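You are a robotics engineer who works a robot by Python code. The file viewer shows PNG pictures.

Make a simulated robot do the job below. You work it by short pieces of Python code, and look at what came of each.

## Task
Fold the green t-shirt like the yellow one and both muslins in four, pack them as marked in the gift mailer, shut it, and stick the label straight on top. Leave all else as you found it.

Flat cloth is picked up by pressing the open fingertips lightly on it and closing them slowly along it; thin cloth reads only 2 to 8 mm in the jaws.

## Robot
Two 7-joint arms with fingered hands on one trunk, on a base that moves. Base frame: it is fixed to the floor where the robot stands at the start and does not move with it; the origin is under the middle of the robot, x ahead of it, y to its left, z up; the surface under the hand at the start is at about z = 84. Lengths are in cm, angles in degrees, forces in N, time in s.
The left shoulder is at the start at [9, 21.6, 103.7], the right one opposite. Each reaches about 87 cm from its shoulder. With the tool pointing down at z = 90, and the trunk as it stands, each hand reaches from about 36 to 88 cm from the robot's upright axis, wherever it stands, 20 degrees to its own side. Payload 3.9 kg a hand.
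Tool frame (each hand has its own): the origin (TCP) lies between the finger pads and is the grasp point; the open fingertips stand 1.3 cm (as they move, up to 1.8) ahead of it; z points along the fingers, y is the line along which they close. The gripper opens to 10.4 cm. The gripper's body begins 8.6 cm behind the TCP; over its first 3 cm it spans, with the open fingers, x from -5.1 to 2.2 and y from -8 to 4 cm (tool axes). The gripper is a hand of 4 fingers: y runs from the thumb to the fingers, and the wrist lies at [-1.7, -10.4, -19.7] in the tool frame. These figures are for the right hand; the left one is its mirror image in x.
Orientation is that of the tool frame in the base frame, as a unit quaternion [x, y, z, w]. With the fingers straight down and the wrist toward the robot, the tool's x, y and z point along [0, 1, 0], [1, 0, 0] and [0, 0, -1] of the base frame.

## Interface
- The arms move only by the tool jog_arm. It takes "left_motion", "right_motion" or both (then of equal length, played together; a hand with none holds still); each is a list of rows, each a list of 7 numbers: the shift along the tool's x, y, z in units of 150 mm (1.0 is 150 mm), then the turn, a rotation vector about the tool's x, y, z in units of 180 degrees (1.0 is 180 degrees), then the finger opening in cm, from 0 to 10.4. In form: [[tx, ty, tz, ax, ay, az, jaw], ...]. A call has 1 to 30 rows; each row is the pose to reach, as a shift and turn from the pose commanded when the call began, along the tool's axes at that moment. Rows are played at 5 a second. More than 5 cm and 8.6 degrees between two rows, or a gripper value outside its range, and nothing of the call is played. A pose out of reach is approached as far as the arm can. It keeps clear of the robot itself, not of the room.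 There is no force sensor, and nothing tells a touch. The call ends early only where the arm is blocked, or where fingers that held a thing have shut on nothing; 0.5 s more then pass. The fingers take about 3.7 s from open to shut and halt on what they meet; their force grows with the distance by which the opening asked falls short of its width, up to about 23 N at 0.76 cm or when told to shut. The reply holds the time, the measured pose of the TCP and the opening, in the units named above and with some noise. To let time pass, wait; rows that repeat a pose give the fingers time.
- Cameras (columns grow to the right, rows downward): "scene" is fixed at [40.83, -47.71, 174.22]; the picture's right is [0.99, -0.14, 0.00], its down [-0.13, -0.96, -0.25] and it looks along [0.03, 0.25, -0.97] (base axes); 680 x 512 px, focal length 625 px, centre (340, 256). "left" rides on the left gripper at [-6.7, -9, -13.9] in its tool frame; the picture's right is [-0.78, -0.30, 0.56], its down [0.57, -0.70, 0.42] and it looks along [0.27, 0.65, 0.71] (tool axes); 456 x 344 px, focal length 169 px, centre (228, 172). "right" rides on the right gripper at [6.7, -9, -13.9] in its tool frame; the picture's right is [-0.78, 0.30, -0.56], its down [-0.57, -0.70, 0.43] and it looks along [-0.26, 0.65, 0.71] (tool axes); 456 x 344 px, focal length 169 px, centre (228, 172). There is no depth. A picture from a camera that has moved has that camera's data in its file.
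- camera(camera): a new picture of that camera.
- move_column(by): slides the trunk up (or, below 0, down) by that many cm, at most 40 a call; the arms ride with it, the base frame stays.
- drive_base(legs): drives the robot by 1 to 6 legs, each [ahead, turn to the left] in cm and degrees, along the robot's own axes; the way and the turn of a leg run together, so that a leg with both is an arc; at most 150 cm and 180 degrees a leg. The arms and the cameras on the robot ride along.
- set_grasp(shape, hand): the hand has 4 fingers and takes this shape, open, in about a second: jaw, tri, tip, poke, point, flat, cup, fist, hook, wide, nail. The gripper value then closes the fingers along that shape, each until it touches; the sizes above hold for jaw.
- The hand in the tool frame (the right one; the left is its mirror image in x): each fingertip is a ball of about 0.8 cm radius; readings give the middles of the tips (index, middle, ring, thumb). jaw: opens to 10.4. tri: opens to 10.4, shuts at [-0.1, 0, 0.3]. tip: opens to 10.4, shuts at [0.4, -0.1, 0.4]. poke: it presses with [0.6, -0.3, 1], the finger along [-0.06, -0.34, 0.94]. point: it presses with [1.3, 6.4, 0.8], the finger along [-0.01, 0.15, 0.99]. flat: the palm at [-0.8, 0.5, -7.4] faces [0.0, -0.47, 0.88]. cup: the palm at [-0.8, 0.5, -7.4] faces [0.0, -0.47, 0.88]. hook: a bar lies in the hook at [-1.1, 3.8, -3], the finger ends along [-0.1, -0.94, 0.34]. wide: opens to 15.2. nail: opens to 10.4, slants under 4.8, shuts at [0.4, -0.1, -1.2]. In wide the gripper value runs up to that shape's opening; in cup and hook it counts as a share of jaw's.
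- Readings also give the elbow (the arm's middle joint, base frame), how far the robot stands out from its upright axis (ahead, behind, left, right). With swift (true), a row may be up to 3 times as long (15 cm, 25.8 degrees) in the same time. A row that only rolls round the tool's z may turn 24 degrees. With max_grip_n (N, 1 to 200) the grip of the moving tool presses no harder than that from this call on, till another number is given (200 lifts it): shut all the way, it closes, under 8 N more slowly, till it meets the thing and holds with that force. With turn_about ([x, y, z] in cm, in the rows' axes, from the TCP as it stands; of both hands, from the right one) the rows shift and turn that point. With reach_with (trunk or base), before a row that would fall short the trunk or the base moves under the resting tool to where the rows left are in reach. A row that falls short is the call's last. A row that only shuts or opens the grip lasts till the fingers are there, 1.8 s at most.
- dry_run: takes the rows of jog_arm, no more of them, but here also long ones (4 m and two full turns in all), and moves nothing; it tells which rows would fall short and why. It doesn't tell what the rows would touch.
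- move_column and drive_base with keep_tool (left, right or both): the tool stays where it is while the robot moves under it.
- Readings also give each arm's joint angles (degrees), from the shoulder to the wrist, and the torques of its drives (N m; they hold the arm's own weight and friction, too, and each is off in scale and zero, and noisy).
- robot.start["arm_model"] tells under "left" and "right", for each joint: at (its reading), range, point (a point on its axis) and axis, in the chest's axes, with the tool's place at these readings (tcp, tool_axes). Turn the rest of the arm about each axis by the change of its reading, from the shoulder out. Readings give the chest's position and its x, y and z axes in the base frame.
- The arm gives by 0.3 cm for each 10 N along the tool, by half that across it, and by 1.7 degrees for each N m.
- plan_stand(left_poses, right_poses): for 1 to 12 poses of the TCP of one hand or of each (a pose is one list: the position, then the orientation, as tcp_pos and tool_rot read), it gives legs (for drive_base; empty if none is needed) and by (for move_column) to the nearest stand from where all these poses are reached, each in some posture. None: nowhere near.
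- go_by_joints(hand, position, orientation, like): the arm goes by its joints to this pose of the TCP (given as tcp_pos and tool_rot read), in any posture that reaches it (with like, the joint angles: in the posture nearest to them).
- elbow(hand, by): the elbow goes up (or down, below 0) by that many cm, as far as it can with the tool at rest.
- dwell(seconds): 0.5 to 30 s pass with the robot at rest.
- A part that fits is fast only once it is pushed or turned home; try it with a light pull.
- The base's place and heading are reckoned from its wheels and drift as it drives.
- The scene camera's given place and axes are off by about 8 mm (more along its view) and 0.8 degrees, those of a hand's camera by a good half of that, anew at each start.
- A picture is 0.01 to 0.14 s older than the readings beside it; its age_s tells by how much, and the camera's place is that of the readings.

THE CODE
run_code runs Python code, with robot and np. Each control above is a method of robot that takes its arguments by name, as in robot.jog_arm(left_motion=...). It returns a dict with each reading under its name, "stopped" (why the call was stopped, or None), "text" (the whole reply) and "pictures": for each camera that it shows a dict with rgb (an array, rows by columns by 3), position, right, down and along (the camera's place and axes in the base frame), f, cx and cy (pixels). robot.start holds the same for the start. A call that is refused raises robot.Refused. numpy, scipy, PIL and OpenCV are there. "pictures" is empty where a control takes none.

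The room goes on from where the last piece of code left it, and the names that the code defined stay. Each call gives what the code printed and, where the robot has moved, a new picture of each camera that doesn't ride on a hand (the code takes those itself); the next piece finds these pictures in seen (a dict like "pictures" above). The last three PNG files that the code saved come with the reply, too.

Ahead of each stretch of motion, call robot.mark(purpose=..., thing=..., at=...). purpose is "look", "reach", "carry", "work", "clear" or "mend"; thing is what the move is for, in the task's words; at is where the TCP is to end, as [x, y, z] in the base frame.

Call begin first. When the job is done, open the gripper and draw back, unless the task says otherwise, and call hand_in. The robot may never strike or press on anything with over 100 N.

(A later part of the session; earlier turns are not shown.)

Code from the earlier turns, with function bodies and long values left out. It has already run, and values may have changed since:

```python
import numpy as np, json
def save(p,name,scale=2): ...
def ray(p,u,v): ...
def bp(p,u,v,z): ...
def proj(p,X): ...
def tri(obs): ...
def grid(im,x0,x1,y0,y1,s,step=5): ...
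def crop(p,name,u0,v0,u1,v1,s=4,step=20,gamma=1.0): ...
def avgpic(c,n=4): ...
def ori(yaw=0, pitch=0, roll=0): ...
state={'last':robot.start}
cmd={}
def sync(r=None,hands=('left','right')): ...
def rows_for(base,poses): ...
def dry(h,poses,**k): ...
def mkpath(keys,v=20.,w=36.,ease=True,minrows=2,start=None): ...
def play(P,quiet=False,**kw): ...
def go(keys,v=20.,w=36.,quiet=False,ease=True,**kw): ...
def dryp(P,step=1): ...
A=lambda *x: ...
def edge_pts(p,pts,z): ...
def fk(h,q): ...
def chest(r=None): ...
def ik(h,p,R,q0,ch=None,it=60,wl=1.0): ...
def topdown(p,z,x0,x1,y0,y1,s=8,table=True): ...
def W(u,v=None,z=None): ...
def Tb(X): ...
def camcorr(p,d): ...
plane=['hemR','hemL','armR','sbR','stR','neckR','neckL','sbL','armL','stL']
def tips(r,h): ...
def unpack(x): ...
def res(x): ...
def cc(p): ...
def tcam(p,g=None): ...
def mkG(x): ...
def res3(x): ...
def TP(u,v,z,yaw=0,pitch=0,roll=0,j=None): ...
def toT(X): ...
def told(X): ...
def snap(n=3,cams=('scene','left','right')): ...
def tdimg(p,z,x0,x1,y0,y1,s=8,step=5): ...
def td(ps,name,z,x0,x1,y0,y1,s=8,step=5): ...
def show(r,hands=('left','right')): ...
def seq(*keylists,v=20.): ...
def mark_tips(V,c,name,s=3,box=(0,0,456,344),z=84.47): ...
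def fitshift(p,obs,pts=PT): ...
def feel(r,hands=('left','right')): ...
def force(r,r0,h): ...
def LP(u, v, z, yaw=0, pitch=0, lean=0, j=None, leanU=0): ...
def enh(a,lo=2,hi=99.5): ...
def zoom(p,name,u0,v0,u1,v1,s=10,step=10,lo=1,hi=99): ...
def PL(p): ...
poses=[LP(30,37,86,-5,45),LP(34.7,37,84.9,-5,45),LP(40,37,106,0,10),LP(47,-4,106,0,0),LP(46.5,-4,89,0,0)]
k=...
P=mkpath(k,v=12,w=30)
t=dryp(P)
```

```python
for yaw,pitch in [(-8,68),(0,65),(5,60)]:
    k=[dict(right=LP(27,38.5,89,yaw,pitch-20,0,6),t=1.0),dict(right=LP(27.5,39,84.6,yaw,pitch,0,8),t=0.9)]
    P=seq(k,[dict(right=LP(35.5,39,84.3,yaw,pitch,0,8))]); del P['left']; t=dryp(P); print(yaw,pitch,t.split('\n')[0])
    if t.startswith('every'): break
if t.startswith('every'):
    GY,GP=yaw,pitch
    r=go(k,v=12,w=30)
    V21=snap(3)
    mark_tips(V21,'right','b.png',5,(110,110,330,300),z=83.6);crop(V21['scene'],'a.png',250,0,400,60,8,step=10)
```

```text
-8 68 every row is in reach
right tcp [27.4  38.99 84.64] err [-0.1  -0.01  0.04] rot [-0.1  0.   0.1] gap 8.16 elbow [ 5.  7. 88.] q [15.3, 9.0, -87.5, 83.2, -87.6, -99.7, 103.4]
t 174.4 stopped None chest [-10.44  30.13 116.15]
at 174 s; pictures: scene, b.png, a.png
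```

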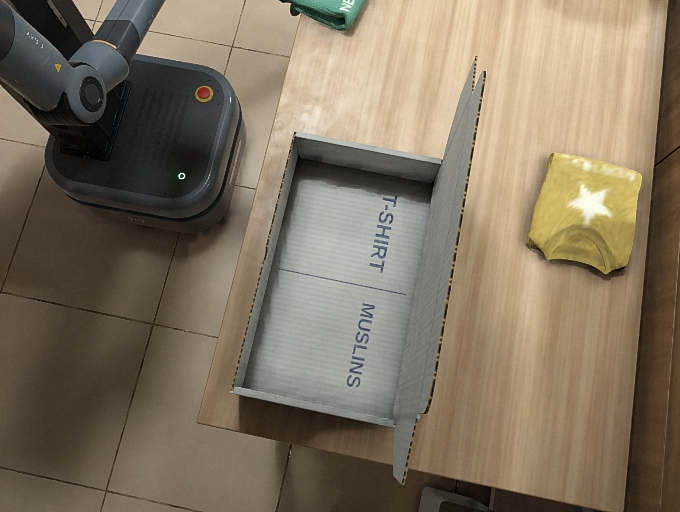

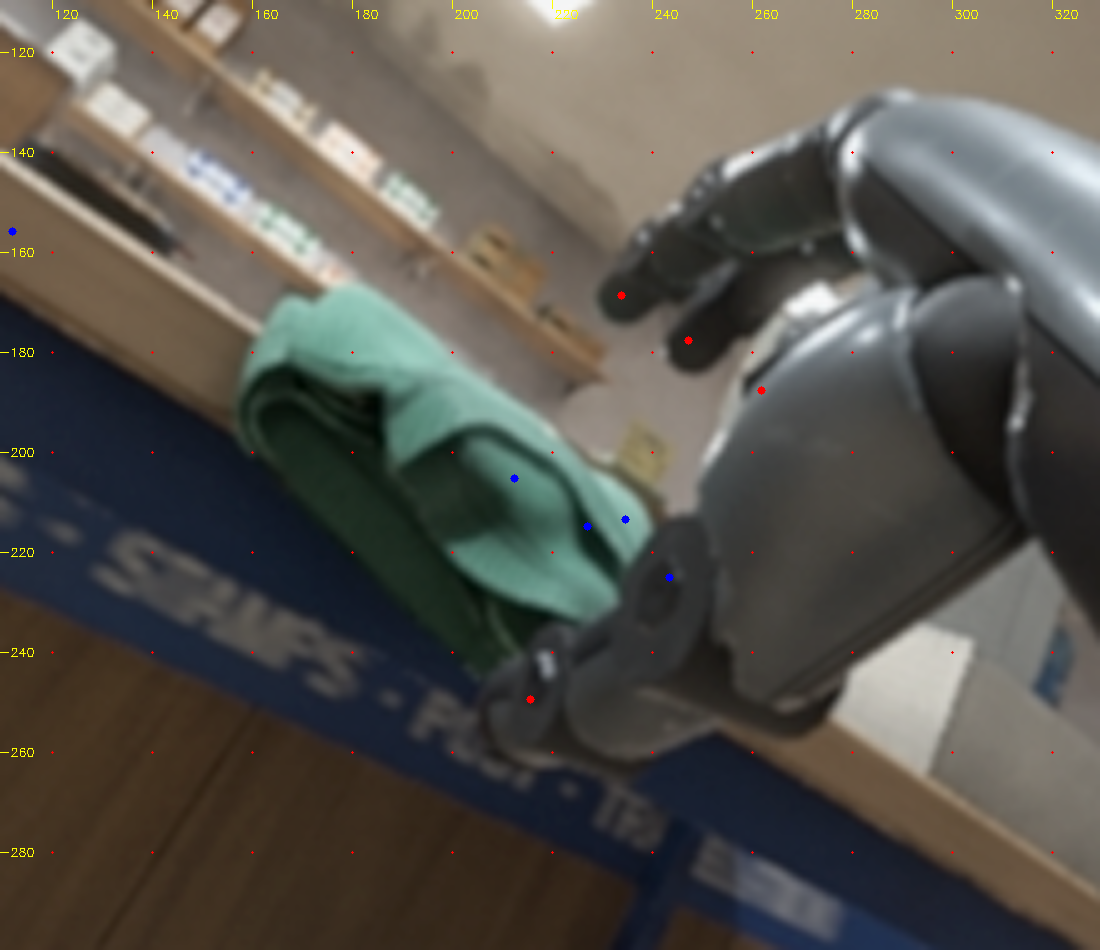

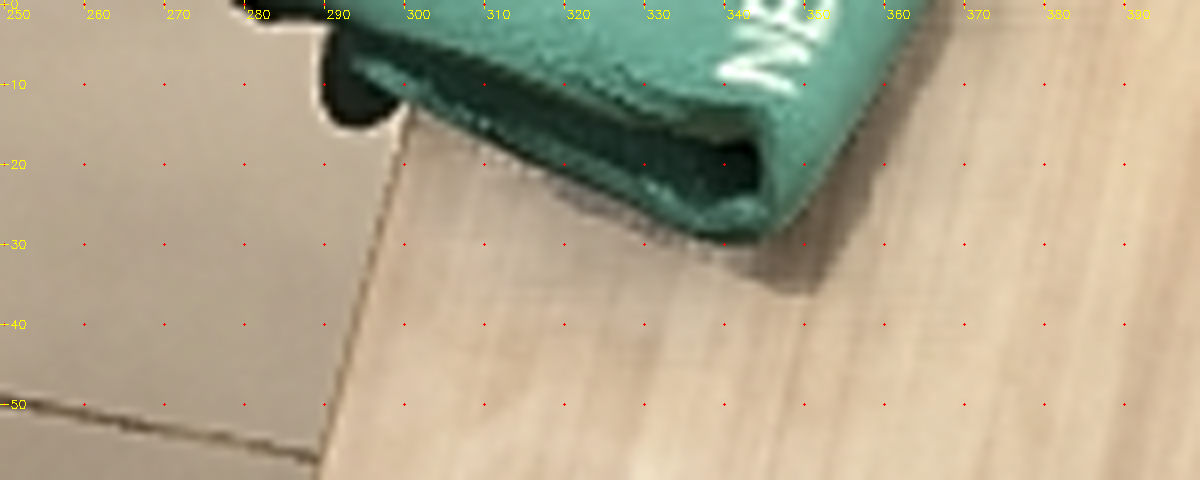

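```python
import inspect
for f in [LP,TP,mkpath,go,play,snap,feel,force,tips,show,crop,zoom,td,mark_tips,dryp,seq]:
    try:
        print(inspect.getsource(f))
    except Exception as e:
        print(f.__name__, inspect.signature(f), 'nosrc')
V=snap('s1',('scene','left','right'))
print(V.keys())
```

```text
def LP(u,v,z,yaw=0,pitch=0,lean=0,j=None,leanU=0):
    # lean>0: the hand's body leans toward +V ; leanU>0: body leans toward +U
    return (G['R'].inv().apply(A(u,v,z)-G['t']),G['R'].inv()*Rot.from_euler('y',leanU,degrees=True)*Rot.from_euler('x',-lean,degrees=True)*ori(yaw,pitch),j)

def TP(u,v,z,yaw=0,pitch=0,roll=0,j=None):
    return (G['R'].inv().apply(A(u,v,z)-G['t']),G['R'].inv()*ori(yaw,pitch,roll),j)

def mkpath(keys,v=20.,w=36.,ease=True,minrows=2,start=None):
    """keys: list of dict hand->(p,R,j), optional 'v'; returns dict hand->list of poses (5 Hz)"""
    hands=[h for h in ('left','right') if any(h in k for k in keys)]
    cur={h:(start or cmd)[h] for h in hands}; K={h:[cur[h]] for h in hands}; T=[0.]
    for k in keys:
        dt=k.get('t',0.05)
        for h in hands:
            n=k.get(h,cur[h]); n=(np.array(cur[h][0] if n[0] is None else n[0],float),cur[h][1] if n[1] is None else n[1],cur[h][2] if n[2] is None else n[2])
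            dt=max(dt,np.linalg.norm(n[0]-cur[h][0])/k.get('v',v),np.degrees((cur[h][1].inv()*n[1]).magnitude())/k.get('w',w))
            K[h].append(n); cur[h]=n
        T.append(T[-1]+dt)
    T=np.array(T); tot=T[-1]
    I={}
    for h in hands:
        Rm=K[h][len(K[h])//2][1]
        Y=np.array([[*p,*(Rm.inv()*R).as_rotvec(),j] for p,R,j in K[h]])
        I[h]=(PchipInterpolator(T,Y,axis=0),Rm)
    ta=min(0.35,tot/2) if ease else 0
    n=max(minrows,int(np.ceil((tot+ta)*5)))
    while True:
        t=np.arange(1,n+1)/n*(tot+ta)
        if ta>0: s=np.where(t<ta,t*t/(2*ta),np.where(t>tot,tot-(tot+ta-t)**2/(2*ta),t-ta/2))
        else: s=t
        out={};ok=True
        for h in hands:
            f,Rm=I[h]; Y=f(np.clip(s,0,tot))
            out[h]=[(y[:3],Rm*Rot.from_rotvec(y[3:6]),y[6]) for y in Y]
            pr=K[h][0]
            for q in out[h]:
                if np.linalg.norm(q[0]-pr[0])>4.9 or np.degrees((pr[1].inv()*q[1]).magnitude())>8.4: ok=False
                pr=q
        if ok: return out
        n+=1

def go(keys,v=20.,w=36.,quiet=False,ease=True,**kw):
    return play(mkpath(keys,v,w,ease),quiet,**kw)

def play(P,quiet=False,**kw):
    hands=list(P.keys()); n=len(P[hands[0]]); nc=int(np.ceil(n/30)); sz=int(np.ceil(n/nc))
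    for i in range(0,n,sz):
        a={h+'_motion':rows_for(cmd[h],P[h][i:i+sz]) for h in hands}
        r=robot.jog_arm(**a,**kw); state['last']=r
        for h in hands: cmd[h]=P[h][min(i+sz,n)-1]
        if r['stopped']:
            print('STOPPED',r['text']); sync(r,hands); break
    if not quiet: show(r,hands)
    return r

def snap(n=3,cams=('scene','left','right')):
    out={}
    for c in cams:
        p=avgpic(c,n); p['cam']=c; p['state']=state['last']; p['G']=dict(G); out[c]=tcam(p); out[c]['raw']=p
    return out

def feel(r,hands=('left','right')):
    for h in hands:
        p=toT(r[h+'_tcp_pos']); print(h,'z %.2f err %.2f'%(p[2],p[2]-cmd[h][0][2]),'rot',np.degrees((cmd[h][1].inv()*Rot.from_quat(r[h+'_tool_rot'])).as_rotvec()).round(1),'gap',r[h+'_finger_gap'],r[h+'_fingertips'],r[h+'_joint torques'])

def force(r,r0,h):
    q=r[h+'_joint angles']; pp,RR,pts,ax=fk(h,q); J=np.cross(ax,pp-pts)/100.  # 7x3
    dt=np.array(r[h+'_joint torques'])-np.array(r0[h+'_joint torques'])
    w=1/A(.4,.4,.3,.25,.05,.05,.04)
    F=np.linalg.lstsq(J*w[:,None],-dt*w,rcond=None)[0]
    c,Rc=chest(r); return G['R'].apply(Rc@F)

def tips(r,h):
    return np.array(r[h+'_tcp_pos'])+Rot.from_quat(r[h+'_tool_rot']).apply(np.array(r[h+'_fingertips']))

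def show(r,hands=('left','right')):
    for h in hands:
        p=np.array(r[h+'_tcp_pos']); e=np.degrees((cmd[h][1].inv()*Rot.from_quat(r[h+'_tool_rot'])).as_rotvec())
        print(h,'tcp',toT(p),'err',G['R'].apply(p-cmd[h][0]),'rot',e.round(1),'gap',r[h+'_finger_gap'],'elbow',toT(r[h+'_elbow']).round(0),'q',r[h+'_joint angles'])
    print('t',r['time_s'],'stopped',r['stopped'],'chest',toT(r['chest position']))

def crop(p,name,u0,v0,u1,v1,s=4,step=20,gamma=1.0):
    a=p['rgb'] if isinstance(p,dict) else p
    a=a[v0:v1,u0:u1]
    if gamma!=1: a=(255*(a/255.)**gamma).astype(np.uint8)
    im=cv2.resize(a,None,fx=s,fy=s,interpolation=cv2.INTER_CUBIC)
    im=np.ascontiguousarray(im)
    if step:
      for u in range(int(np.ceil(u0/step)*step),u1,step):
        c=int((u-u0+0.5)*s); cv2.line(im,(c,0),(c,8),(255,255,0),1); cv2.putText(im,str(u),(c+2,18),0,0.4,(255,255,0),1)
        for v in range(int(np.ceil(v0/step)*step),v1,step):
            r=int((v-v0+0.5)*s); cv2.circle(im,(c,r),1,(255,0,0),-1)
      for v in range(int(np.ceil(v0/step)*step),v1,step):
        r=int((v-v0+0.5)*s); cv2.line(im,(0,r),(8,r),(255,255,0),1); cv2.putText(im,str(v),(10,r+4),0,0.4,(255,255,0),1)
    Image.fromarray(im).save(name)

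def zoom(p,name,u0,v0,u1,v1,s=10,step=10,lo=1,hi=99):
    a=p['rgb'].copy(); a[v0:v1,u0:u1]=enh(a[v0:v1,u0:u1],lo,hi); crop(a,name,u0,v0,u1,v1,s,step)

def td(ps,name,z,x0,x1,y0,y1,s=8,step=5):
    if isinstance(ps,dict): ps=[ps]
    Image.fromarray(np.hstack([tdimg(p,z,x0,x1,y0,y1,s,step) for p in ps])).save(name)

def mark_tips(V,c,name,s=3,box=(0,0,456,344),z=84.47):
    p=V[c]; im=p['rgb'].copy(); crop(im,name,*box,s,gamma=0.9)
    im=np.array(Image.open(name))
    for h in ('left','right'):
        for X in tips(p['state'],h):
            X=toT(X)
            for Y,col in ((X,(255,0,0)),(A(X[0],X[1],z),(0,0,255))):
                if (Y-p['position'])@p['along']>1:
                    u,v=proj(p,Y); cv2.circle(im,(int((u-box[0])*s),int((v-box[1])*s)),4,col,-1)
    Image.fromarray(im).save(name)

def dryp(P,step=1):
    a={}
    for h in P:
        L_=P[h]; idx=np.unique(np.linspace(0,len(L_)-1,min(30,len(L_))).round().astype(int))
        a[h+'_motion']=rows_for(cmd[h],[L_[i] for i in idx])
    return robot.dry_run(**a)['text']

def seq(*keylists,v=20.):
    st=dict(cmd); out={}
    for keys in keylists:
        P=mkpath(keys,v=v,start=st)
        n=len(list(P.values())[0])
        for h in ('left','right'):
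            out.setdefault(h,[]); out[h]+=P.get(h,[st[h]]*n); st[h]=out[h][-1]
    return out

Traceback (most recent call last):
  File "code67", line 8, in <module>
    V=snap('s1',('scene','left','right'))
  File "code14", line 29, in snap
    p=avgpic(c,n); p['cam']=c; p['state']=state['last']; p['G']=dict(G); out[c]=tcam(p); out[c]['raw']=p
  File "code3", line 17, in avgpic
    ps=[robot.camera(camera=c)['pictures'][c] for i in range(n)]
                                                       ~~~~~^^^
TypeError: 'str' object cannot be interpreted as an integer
at 174 s; pictures: none, as the robot has not moved
```

```python
V=snap(3)
crop(V['scene'],'a.png',0,0,680,512,2,step=40)
mark_tips(V,'right','b.png',3)
mark_tips(V,'left','c.png',3)
show(state['last'])
print([toT(x) for x in tips(state['last'],'right')])
```

```text
left tcp [ 49.03  53.95 101.97] err [-0.11  0.    0.08] rot [-0.2  0.  -0. ] gap 2.14 elbow [ 12.  76. 127.] q [93.5, 85.4, -89.0, 101.8, -97.6, 54.7, -138.0]
right tcp [27.4  38.99 84.64] err [-0.1  -0.01  0.04] rot [-0.1  0.   0.1] gap 8.16 elbow [ 5.  7. 88.] q [15.3, 9.0, -87.5, 83.2, -87.6, -99.7, 103.4]
t 174.4 stopped None chest [-10.44  30.13 116.15]
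[array([29.77, 39.76, 88.82]), array([29.4 , 37.65, 88.9 ]), array([28.8 , 35.34, 88.92]), array([25.83, 39.21, 80.02])]
at 174 s; pictures: a.png, b.png, c.png
```

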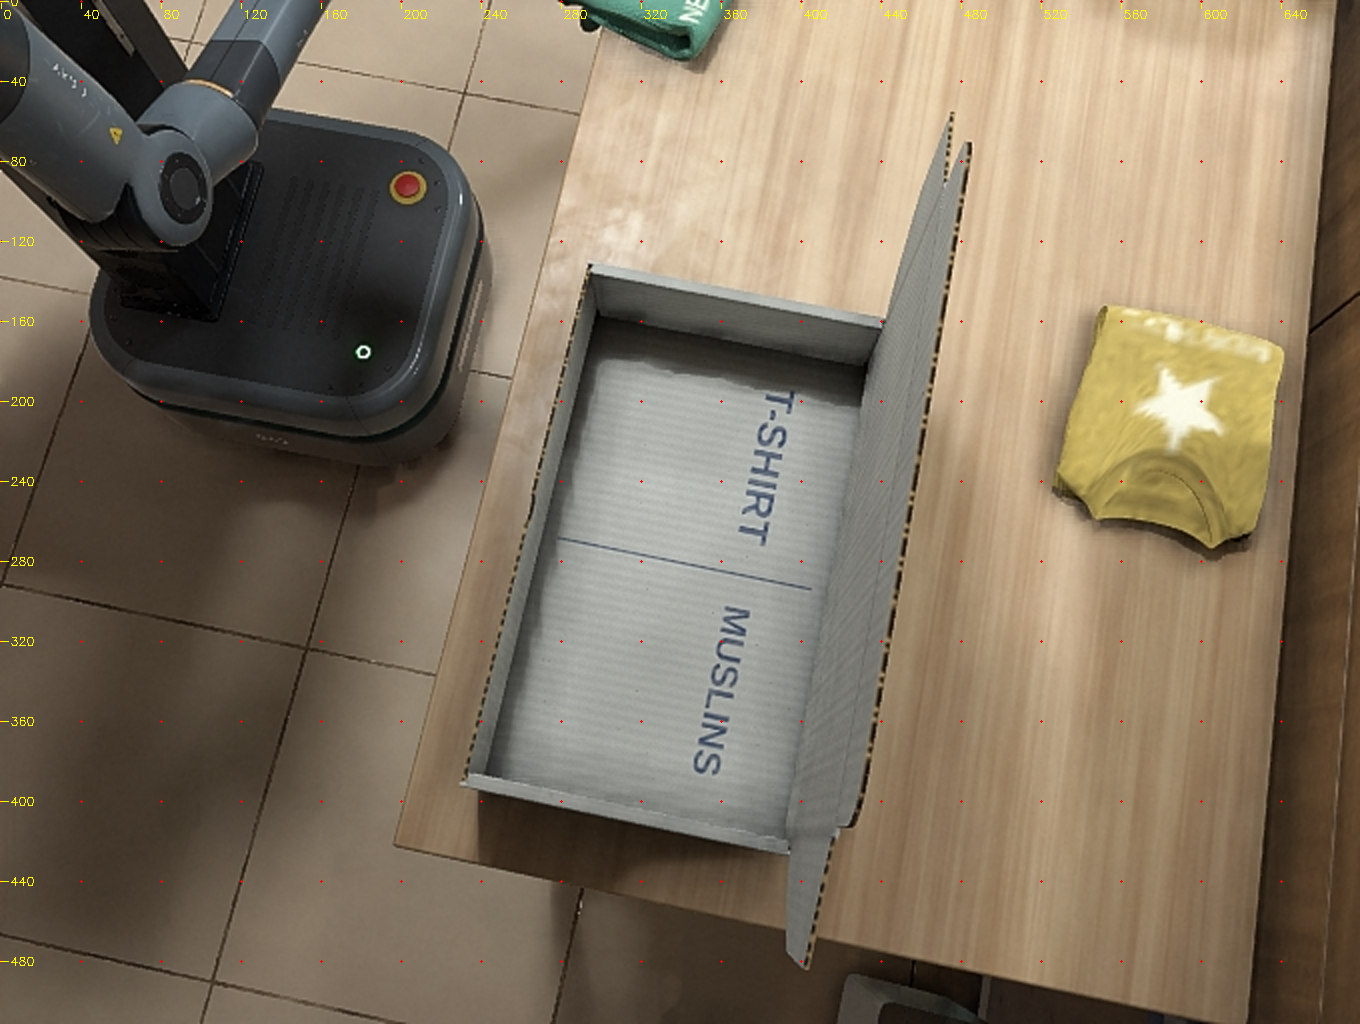

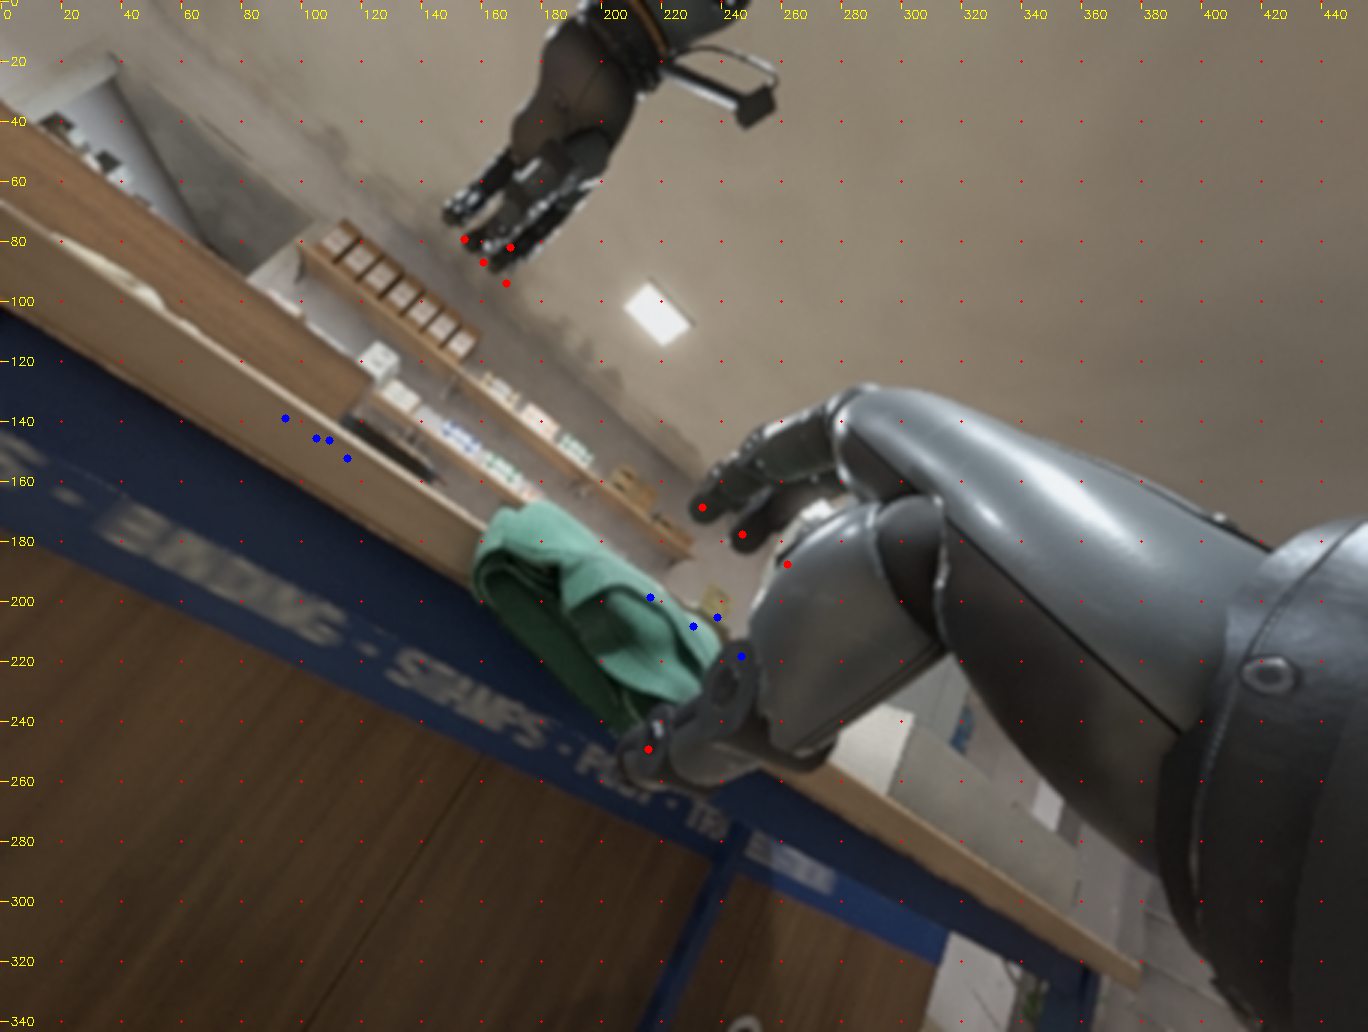

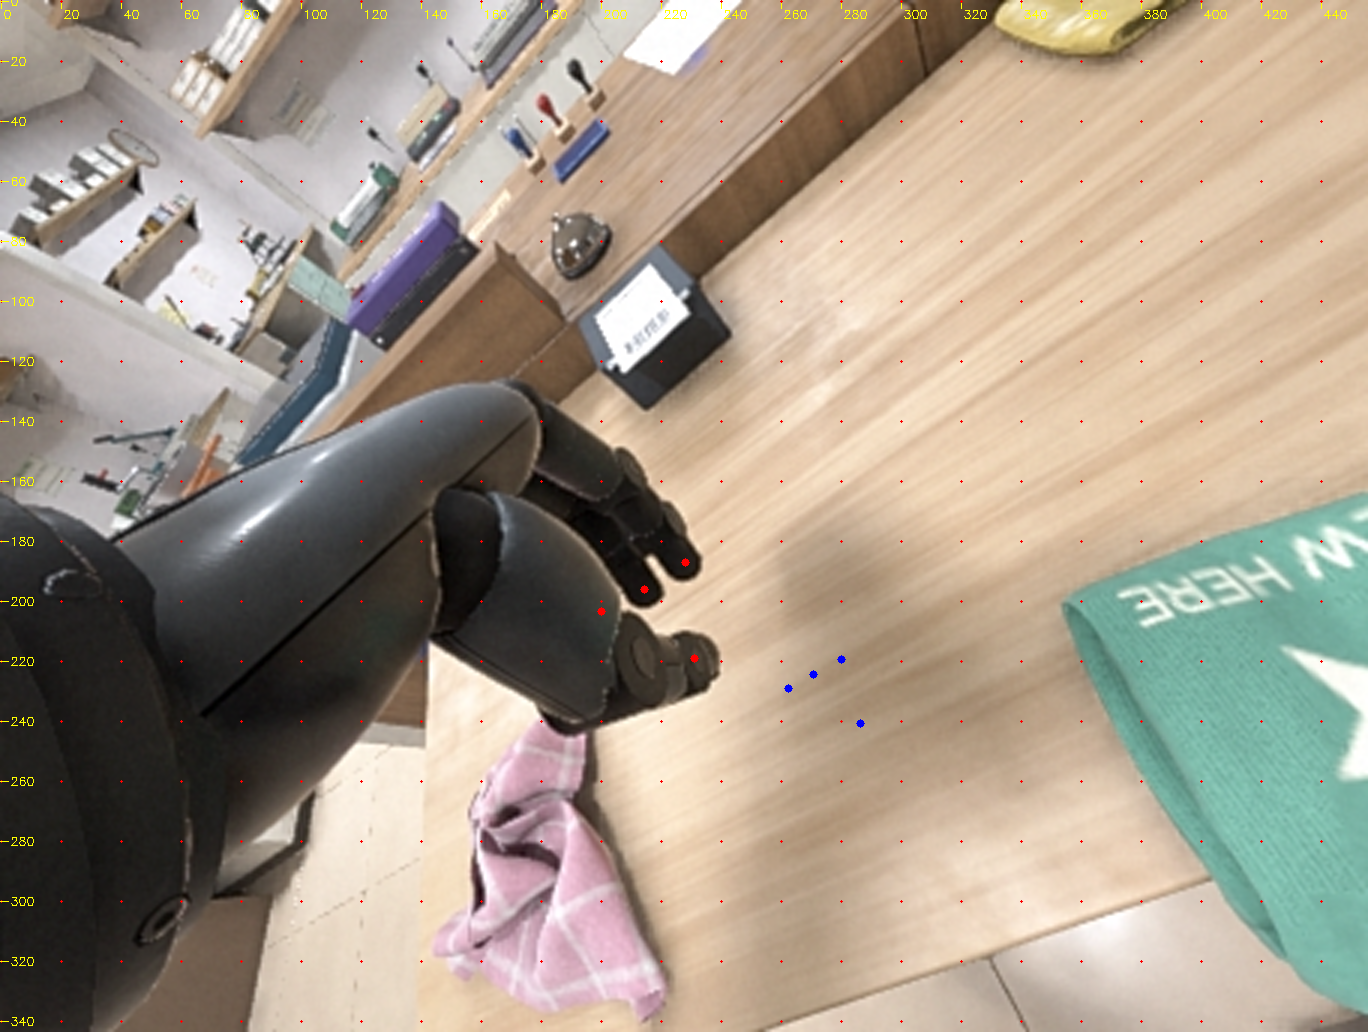

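```python
crop(V['right'],'a.png',140,140,280,280,8,step=10,gamma=0.7)
p=V['right']; print(p['position'])
for nm,(u,v) in dict(a=(158,192),b=(170,205),c=(190,226),d=(208,243),e=(195,205),f=(232,232)).items():
    o=p['position']; X=bp(p,u,v,80); d=(X-o)/np.linalg.norm(X-o); 
    if d[0]<0: d=-d
    print(nm,[ (o+d*(U-o[0])/d[0]).round(1).tolist() for U in (31,33,35,36)])
```

```text
[12.12 48.37 81.17]
a [[31.0, 45.4, 81.8], [33.0, 45.1, 81.8], [35.0, 44.8, 81.9], [36.0, 44.7, 81.9]]
b [[31.0, 43.6, 81.3], [33.0, 43.1, 81.3], [35.0, 42.6, 81.3], [36.0, 42.4, 81.3]]
c [[31.0, 40.4, 80.5], [33.0, 39.5, 80.4], [35.0, 38.7, 80.3], [36.0, 38.2, 80.3]]
d [[31.0, 37.2, 79.8], [33.0, 36.0, 79.7], [35.0, 34.9, 79.5], [36.0, 34.3, 79.5]]
e [[31.0, 41.2, 82.7], [33.0, 40.4, 82.9], [35.0, 39.7, 83.0], [36.0, 39.3, 83.1]]
f [[31.0, 34.9, 82.4], [33.0, 33.4, 82.5], [35.0, 32.0, 82.6], [36.0, 31.3, 82.7]]
at 174 s; pictures: a.png
```

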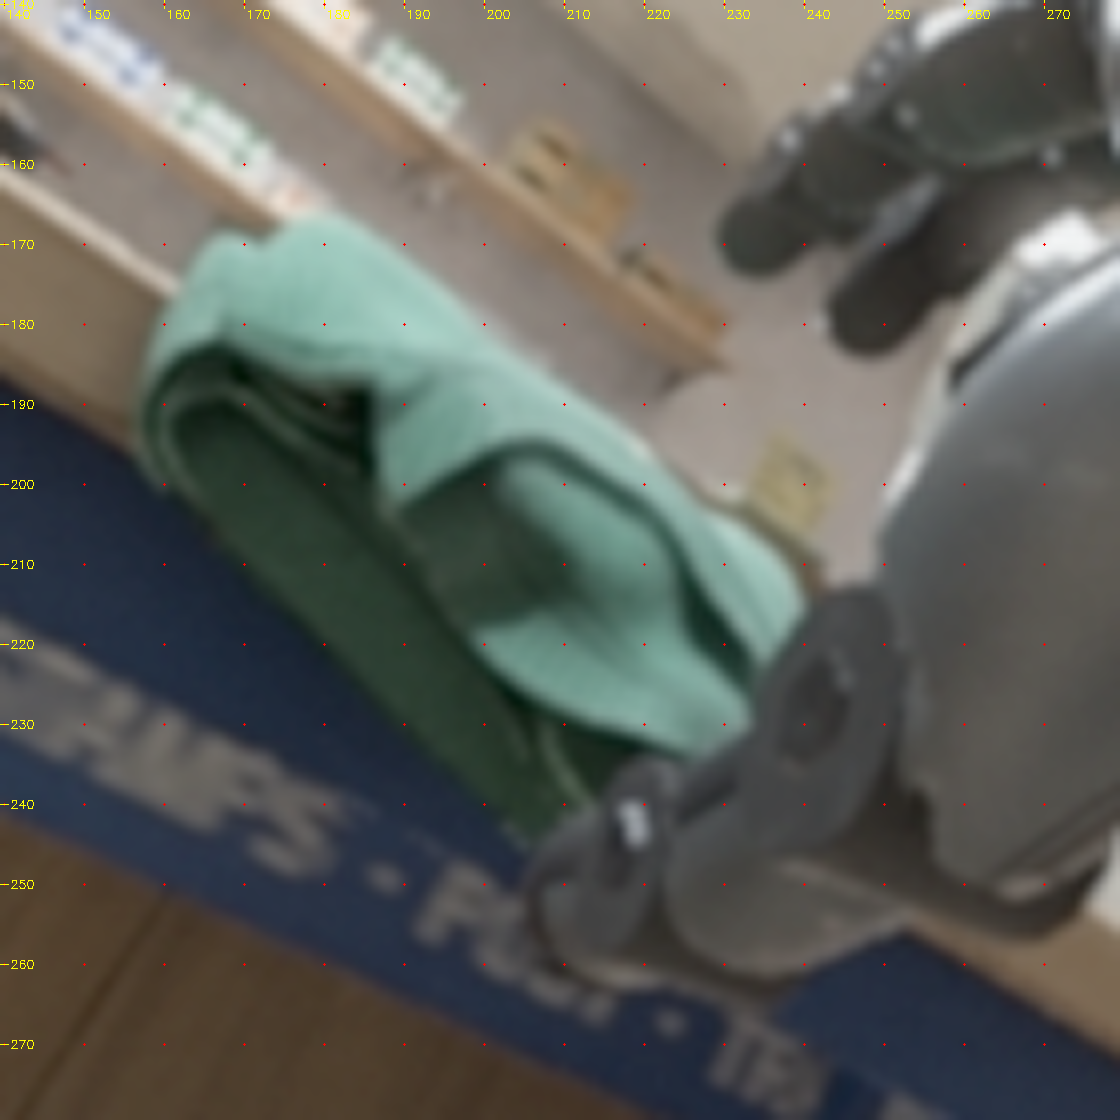

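```python
p=V['right']
def ray(p,u,v):
    d=p['along']+p['right']*(u-p['cx'])/p['f']+p['down']*(v-p['cy'])/p['f']; return d/np.linalg.norm(d)
o=p['position']
for nm,(u,v) in dict(topcorner=(379.5,321),leg=(364,330),leg2=(362,340)).items():
    d=ray(p,u,v); r_=np.linalg.solve(np.array([[d[0],-1],[d[1],-1]]),np.array([36.1-o[0],-36.7-o[1]])); print(nm,r_,o+d*r_[0])
keys=[dict(right=LP(31.5,38.9,83.7,-8,70,0,9.5)),dict(right=LP(37.2,38.7,83.6,-8,70,0,9.5),v=8)]
P=mkpath(keys,v=12); print(dryp(P))
```

```text
topcorner [88.31  0.18] [ 36.28 -36.52  83.89]
leg [86.62  2.68] [ 38.78 -34.02  79.1 ]
leg2 [86.73  2.69] [ 38.79 -34.01  76.25]
every row is in reach
right fingertips at the last pose, as now bent (base frame): [[50.5, 24.4, 87.9], [49.4, 22.5, 87.9], [48.1, 20.5, 88.0], [46.9, 25.0, 78.9]]
at 174 s; pictures: scene
```

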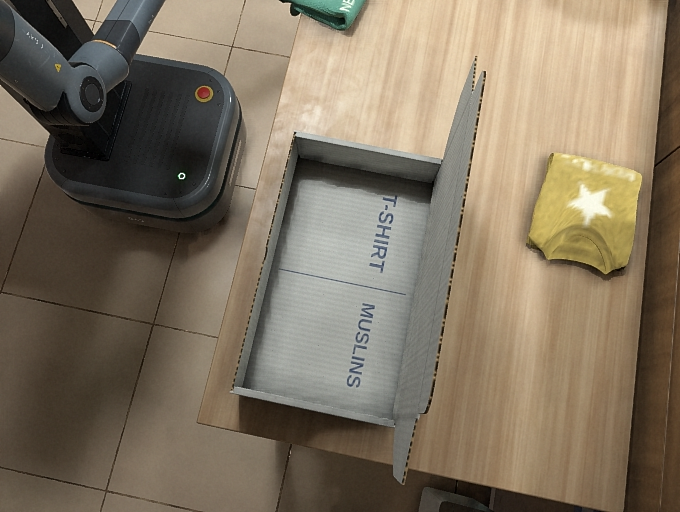

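```python
robot.mark(purpose='reach',thing='green t-shirt',at=told([37.2,38.7,83.6]))
r=play(P)
V=snap(3,('right','scene'))
crop(V['right'],'a.png',130,110,300,290,6,step=10,gamma=0.7)
print([toT(x).round(1) for x in tips(r,'right')])
```

```text
right tcp [37.14 38.78 83.65] err [-0.06  0.08  0.05] rot [0.2 0.2 0. ] gap 9.16 elbow [ 9.  8. 90.] q [22.3, 7.7, -79.9, 73.0, -83.3, -91.8, 110.7]
t 176.3 stopped None chest [-10.42  30.13 116.15]
[array([39.6, 39.7, 88.7]), array([39.2, 37.4, 88.7]), array([38.7, 35.1, 88.8]), array([35.4, 39. , 78.3])]
at 176 s; pictures: scene, a.png
```

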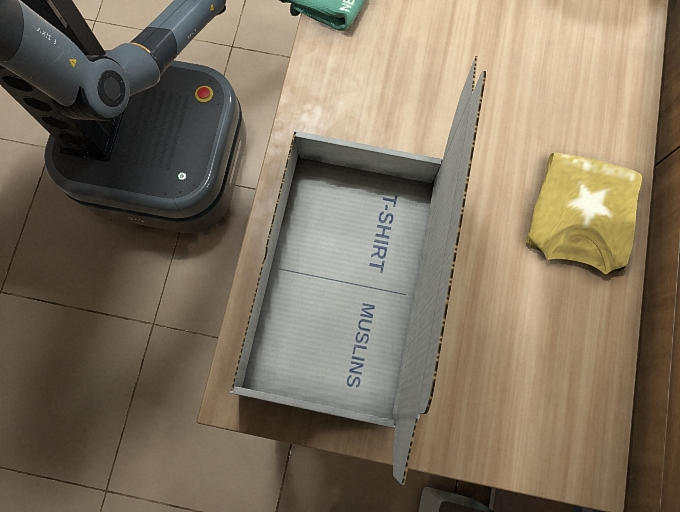

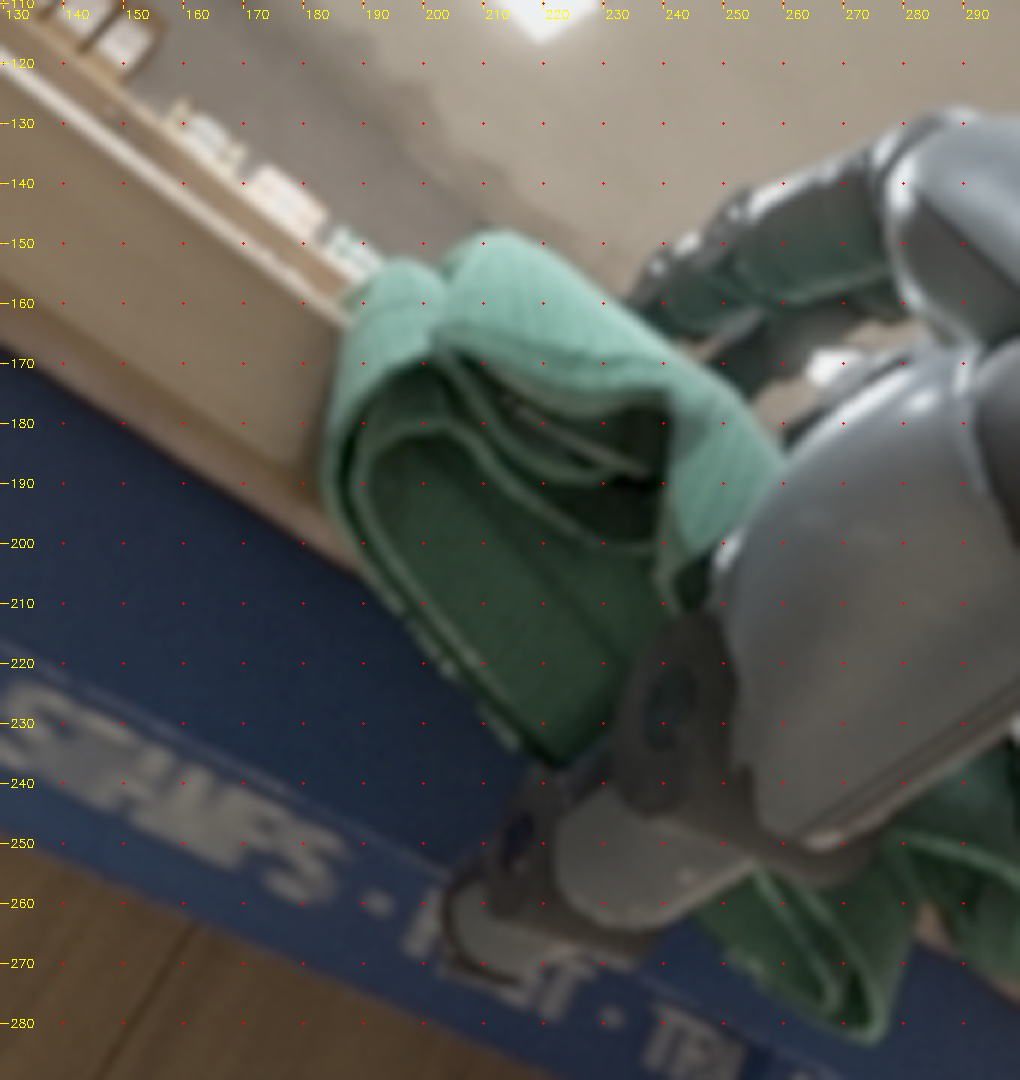

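```python
q=V['right']; print(q['position'])
for nm,a,b in [('innertop',(166.5,189),(200,180.5)),('outertop',(166.5,183),(201,170)),('leftmost',(157.5,193),(184,191)),('shoulderL',(185.5,186.5),(240,174.5)),('collartip',(189,204),(243,204)),('hemlow',(165,204),(196,212))]:
    print(nm,tri([(p,*a),(q,*b)]))
for nm,(u,v) in dict(c=(208,227),d=(221,237),e=(250,266),f=(272,282)).items():
    o=q['position']; d=ray(q,u,v)
    print(nm,[ (o+d*(U-o[0])/d[0]).round(1).tolist() for U in (33,35,36)])
# table edge in the right arm's told frame
def plane(p,a,b): 
    n=np.cross(ray(p,*a),ray(p,*b)); n/=np.linalg.norm(n); return n,n@p['position']
for nm,(a,b,c,d) in dict(top=((20,79),(158,174),(135,125),(185,162)),).items():
    n1,d1=plane(p,a,b); n2,d2=plane(q,c,d)
    print(nm,np.linalg.solve(np.array([n1,n2,[0,1,0]]),[d1,d2,48]))
```

```text
[21.96 48.11 79.67]
Traceback (most recent call last):
  File "code72", line 4, in <module>
    print(nm,tri([(p,*a),(q,*b)]))
             ~~~^^^^^^^^^^^^^^^^^
  File "code2", line 13, in tri
    o,d=ray(p,u,v); M=np.eye(3)-np.outer(d,d); A+=M;b+=M@o
    ^^^
ValueError: too many values to unpack (expected 2)
at 176 s; pictures: none, as the robot has not moved
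```

```python
import linecache
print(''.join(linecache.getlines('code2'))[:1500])
def rdir(p,u,v):
    d=p['along']+p['right']*(u-p['cx'])/p['f']+p['down']*(v-p['cy'])/p['f']; return d/np.linalg.norm(d)
def ray(p,u,v): return np.array(p['position'],float),rdir(p,u,v)
for nm,a,b in [('innertop',(166.5,189),(200,180.5)),('outertop',(166.5,183),(201,170)),('leftmost',(157.5,193),(184,191)),('shoulderL',(185.5,186.5),(240,174.5)),('collartip',(189,204),(243,204)),('hemlow',(165,204),(196,212))]:
    print(nm,tri([(p,*a),(q,*b)]))
for nm,(u,v) in dict(c=(208,227),d=(221,237),e=(250,266),f=(272,282)).items():
    o=q['position']; d=rdir(q,u,v)
    print(nm,[ (o+d*(U-o[0])/d[0]).round(1).tolist() for U in (33,35,36)])
def plane(p,a,b): 
    n=np.cross(rdir(p,*a),rdir(p,*b)); n/=np.linalg.norm(n); return n,n@p['position']
for nm,(a,b,c,d) in dict(top=((20,79),(158,174),(135,125),(185,162)),).items():
    n1,d1=plane(p,a,b); n2,d2=plane(q,c,d)
    print(nm,np.linalg.solve(np.array([n1,n2,[0,1,0]]),[d1,d2,48]))
```

```text
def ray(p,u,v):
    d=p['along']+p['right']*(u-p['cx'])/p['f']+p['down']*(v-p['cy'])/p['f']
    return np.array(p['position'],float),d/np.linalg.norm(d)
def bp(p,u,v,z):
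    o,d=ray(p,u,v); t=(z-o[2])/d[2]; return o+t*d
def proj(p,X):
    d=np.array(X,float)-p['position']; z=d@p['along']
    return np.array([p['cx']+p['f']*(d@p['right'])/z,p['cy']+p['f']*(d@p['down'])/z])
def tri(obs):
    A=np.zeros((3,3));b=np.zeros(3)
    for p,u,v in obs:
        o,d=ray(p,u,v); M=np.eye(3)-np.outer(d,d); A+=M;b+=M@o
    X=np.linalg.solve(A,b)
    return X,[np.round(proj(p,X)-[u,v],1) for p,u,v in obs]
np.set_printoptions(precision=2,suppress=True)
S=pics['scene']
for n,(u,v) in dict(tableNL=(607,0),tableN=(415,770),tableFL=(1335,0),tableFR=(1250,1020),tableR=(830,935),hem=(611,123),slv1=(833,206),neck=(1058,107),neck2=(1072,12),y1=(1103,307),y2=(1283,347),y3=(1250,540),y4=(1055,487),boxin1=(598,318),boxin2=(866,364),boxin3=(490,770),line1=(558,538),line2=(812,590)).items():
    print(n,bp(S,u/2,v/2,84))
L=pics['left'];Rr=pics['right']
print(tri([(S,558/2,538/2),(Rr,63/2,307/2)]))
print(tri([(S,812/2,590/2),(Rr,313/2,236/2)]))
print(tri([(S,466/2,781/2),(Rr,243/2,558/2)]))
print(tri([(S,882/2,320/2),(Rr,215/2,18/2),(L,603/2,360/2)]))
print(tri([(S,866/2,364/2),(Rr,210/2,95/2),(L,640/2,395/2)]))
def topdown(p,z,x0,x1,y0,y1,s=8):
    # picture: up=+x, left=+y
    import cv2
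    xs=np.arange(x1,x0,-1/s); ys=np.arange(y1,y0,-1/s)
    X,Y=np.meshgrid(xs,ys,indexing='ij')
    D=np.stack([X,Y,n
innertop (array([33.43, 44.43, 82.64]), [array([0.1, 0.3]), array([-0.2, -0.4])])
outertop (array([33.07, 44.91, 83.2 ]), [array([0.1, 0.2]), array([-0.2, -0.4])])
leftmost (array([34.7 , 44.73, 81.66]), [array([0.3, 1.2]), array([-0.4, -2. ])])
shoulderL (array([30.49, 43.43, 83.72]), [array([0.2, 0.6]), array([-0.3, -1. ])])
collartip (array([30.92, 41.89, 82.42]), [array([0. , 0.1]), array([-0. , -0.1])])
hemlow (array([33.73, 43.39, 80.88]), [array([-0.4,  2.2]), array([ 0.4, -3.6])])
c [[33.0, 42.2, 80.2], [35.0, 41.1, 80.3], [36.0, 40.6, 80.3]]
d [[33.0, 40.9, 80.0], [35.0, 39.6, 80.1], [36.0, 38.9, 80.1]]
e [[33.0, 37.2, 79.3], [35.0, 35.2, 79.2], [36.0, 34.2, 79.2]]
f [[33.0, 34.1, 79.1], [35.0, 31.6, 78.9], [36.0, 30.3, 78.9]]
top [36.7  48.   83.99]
at 176 s; pictures: none, as the robot has not moved
```

```python
robot.mark(purpose='reach',thing='green t-shirt',at=told([34.8,38.7,85.2]))
keys=[dict(right=LP(37.6,38.6,84.0,-8,70,0,8.2),t=0.45),dict(right=LP(36.9,38.6,84.5,-8,70,0,6.8),t=0.55),dict(right=LP(35.5,38.6,84.7,-8,70,0,5.3),t=0.6),dict(right=LP(35.0,38.6,85.0,-8,70,0,2.6),t=1.0),dict(right=LP(34.8,38.6,85.2,-8,70,0,0),t=1.0),dict(right=LP(34.8,38.6,85.2,-8,70,0,0),t=0.4)]
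r=go(keys,ease=False)
feel(r,('right',))
V=snap(3)
crop(V['right'],'a.png',130,110,300,290,6,step=10,gamma=0.7)
print([toT(x).round(1) for x in tips(r,'right')])
```

```text
right tcp [34.73 38.58 85.24] err [-0.07 -0.02  0.04] rot [0.  0.2 0.1] gap 1.04 elbow [ 8.  7. 89.] q [20.5, 9.3, -81.0, 78.8, -84.8, -93.4, 106.9]
t 181.2 stopped None chest [-10.44  30.13 116.15]
right z 85.24 err 0.04 rot [0.  0.2 0.1] gap 1.04 [[0.75, 1.21, 0.47], [-1.08, 1.29, 0.4], [-2.99, 0.9, 0.11], [0.1, -0.9, 0.13]] [6.98, -5.89, 2.91, 7.17, -0.56, -0.41, -0.1]
[array([35.7, 39.2, 86.2]), array([35.4, 37.4, 86.3]), array([34.7, 35.6, 86. ]), array([34.6, 38.7, 84.4])]
at 181 s; pictures: scene, a.png
```

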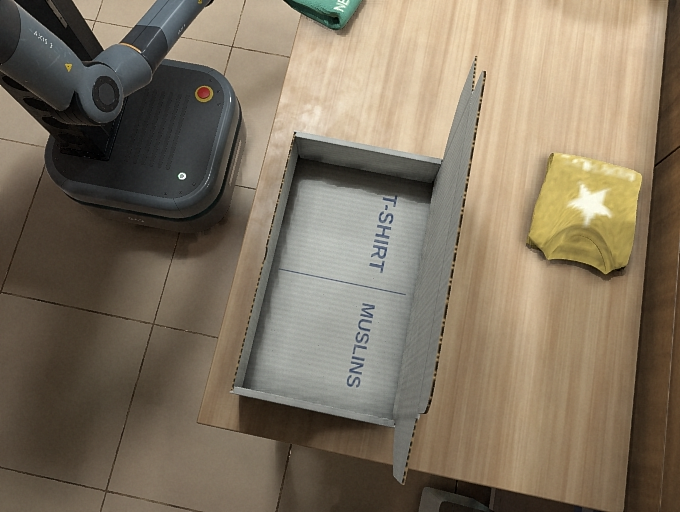

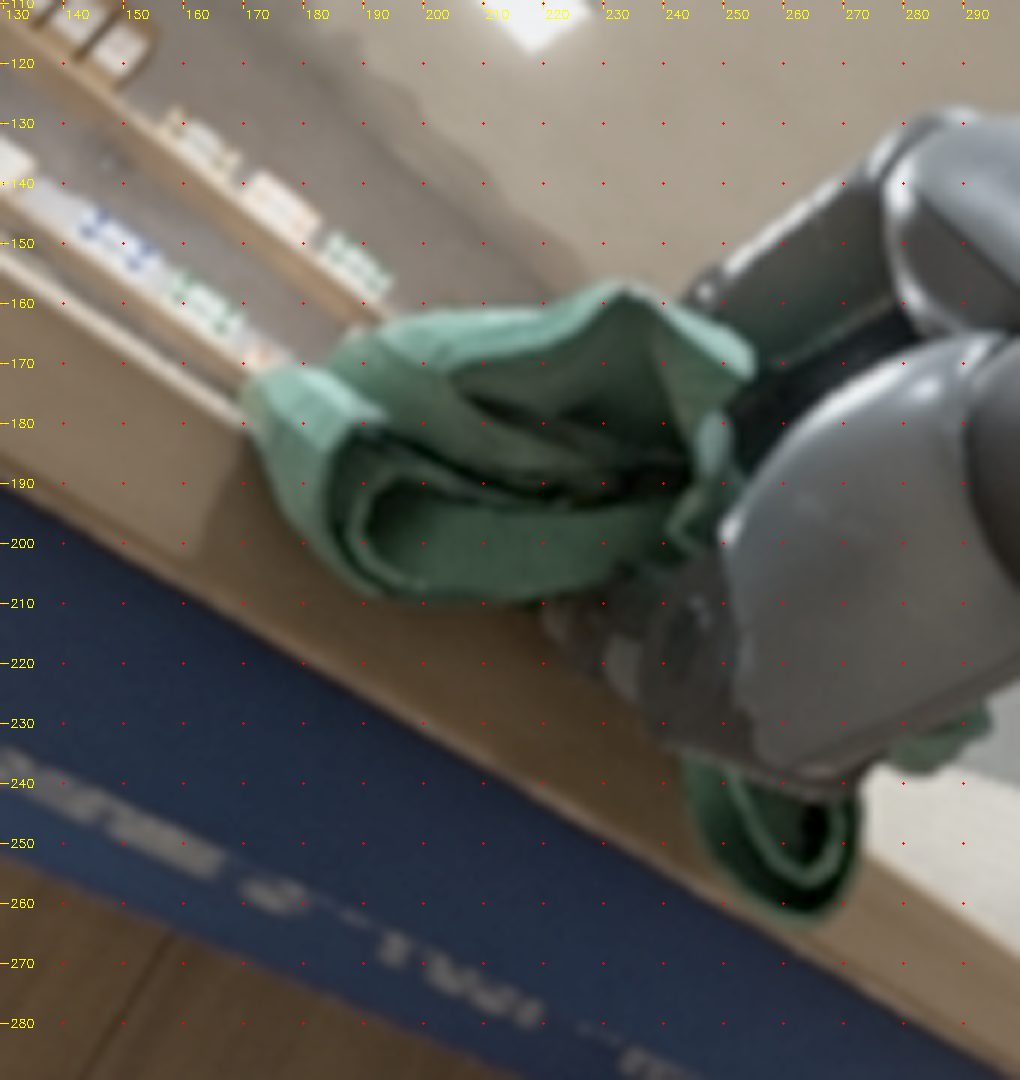

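```python
keys=[dict(right=LP(37.5,37.8,91,-7,60,0,0),v=12),dict(right=LP(42,31,100.5,-5,45,0,0),v=16),dict(right=LP(48,15,106,-2,34,0,0)),dict(right=LP(52.5,-3.0,104,0,28,0,0))]
P=mkpath(keys,v=20); t=dryp(P); print(t)
if t.startswith('every'):
    robot.mark(purpose='carry',thing='green t-shirt',at=told([52.5,-3,104]))
    r=play(P)
    V=snap(3)
    crop(V['scene'],'a.png',220,80,500,330,4,step=20)
    mark_tips(V,'right','b.png',3)
```

```text
every row is in reach
right fingertips at the last pose, as now bent (base frame): [[50.2, -19.7, 104.3], [49.6, -21.5, 104.3], [48.5, -23.2, 104.4], [48.0, -19.7, 103.6]]
right tcp [ 52.35  -3.09 104.11] err [-0.15 -0.09  0.11] rot [-0.4 -0.1 -0. ] gap 0.46 elbow [  6. -11.  96.] q [13.1, 41.8, 1.2, 121.4, 24.1, -65.4, 25.5]
t 185.2 stopped None chest [-10.43  30.12 116.13]
at 187 s; pictures: scene, a.png, b.png
```

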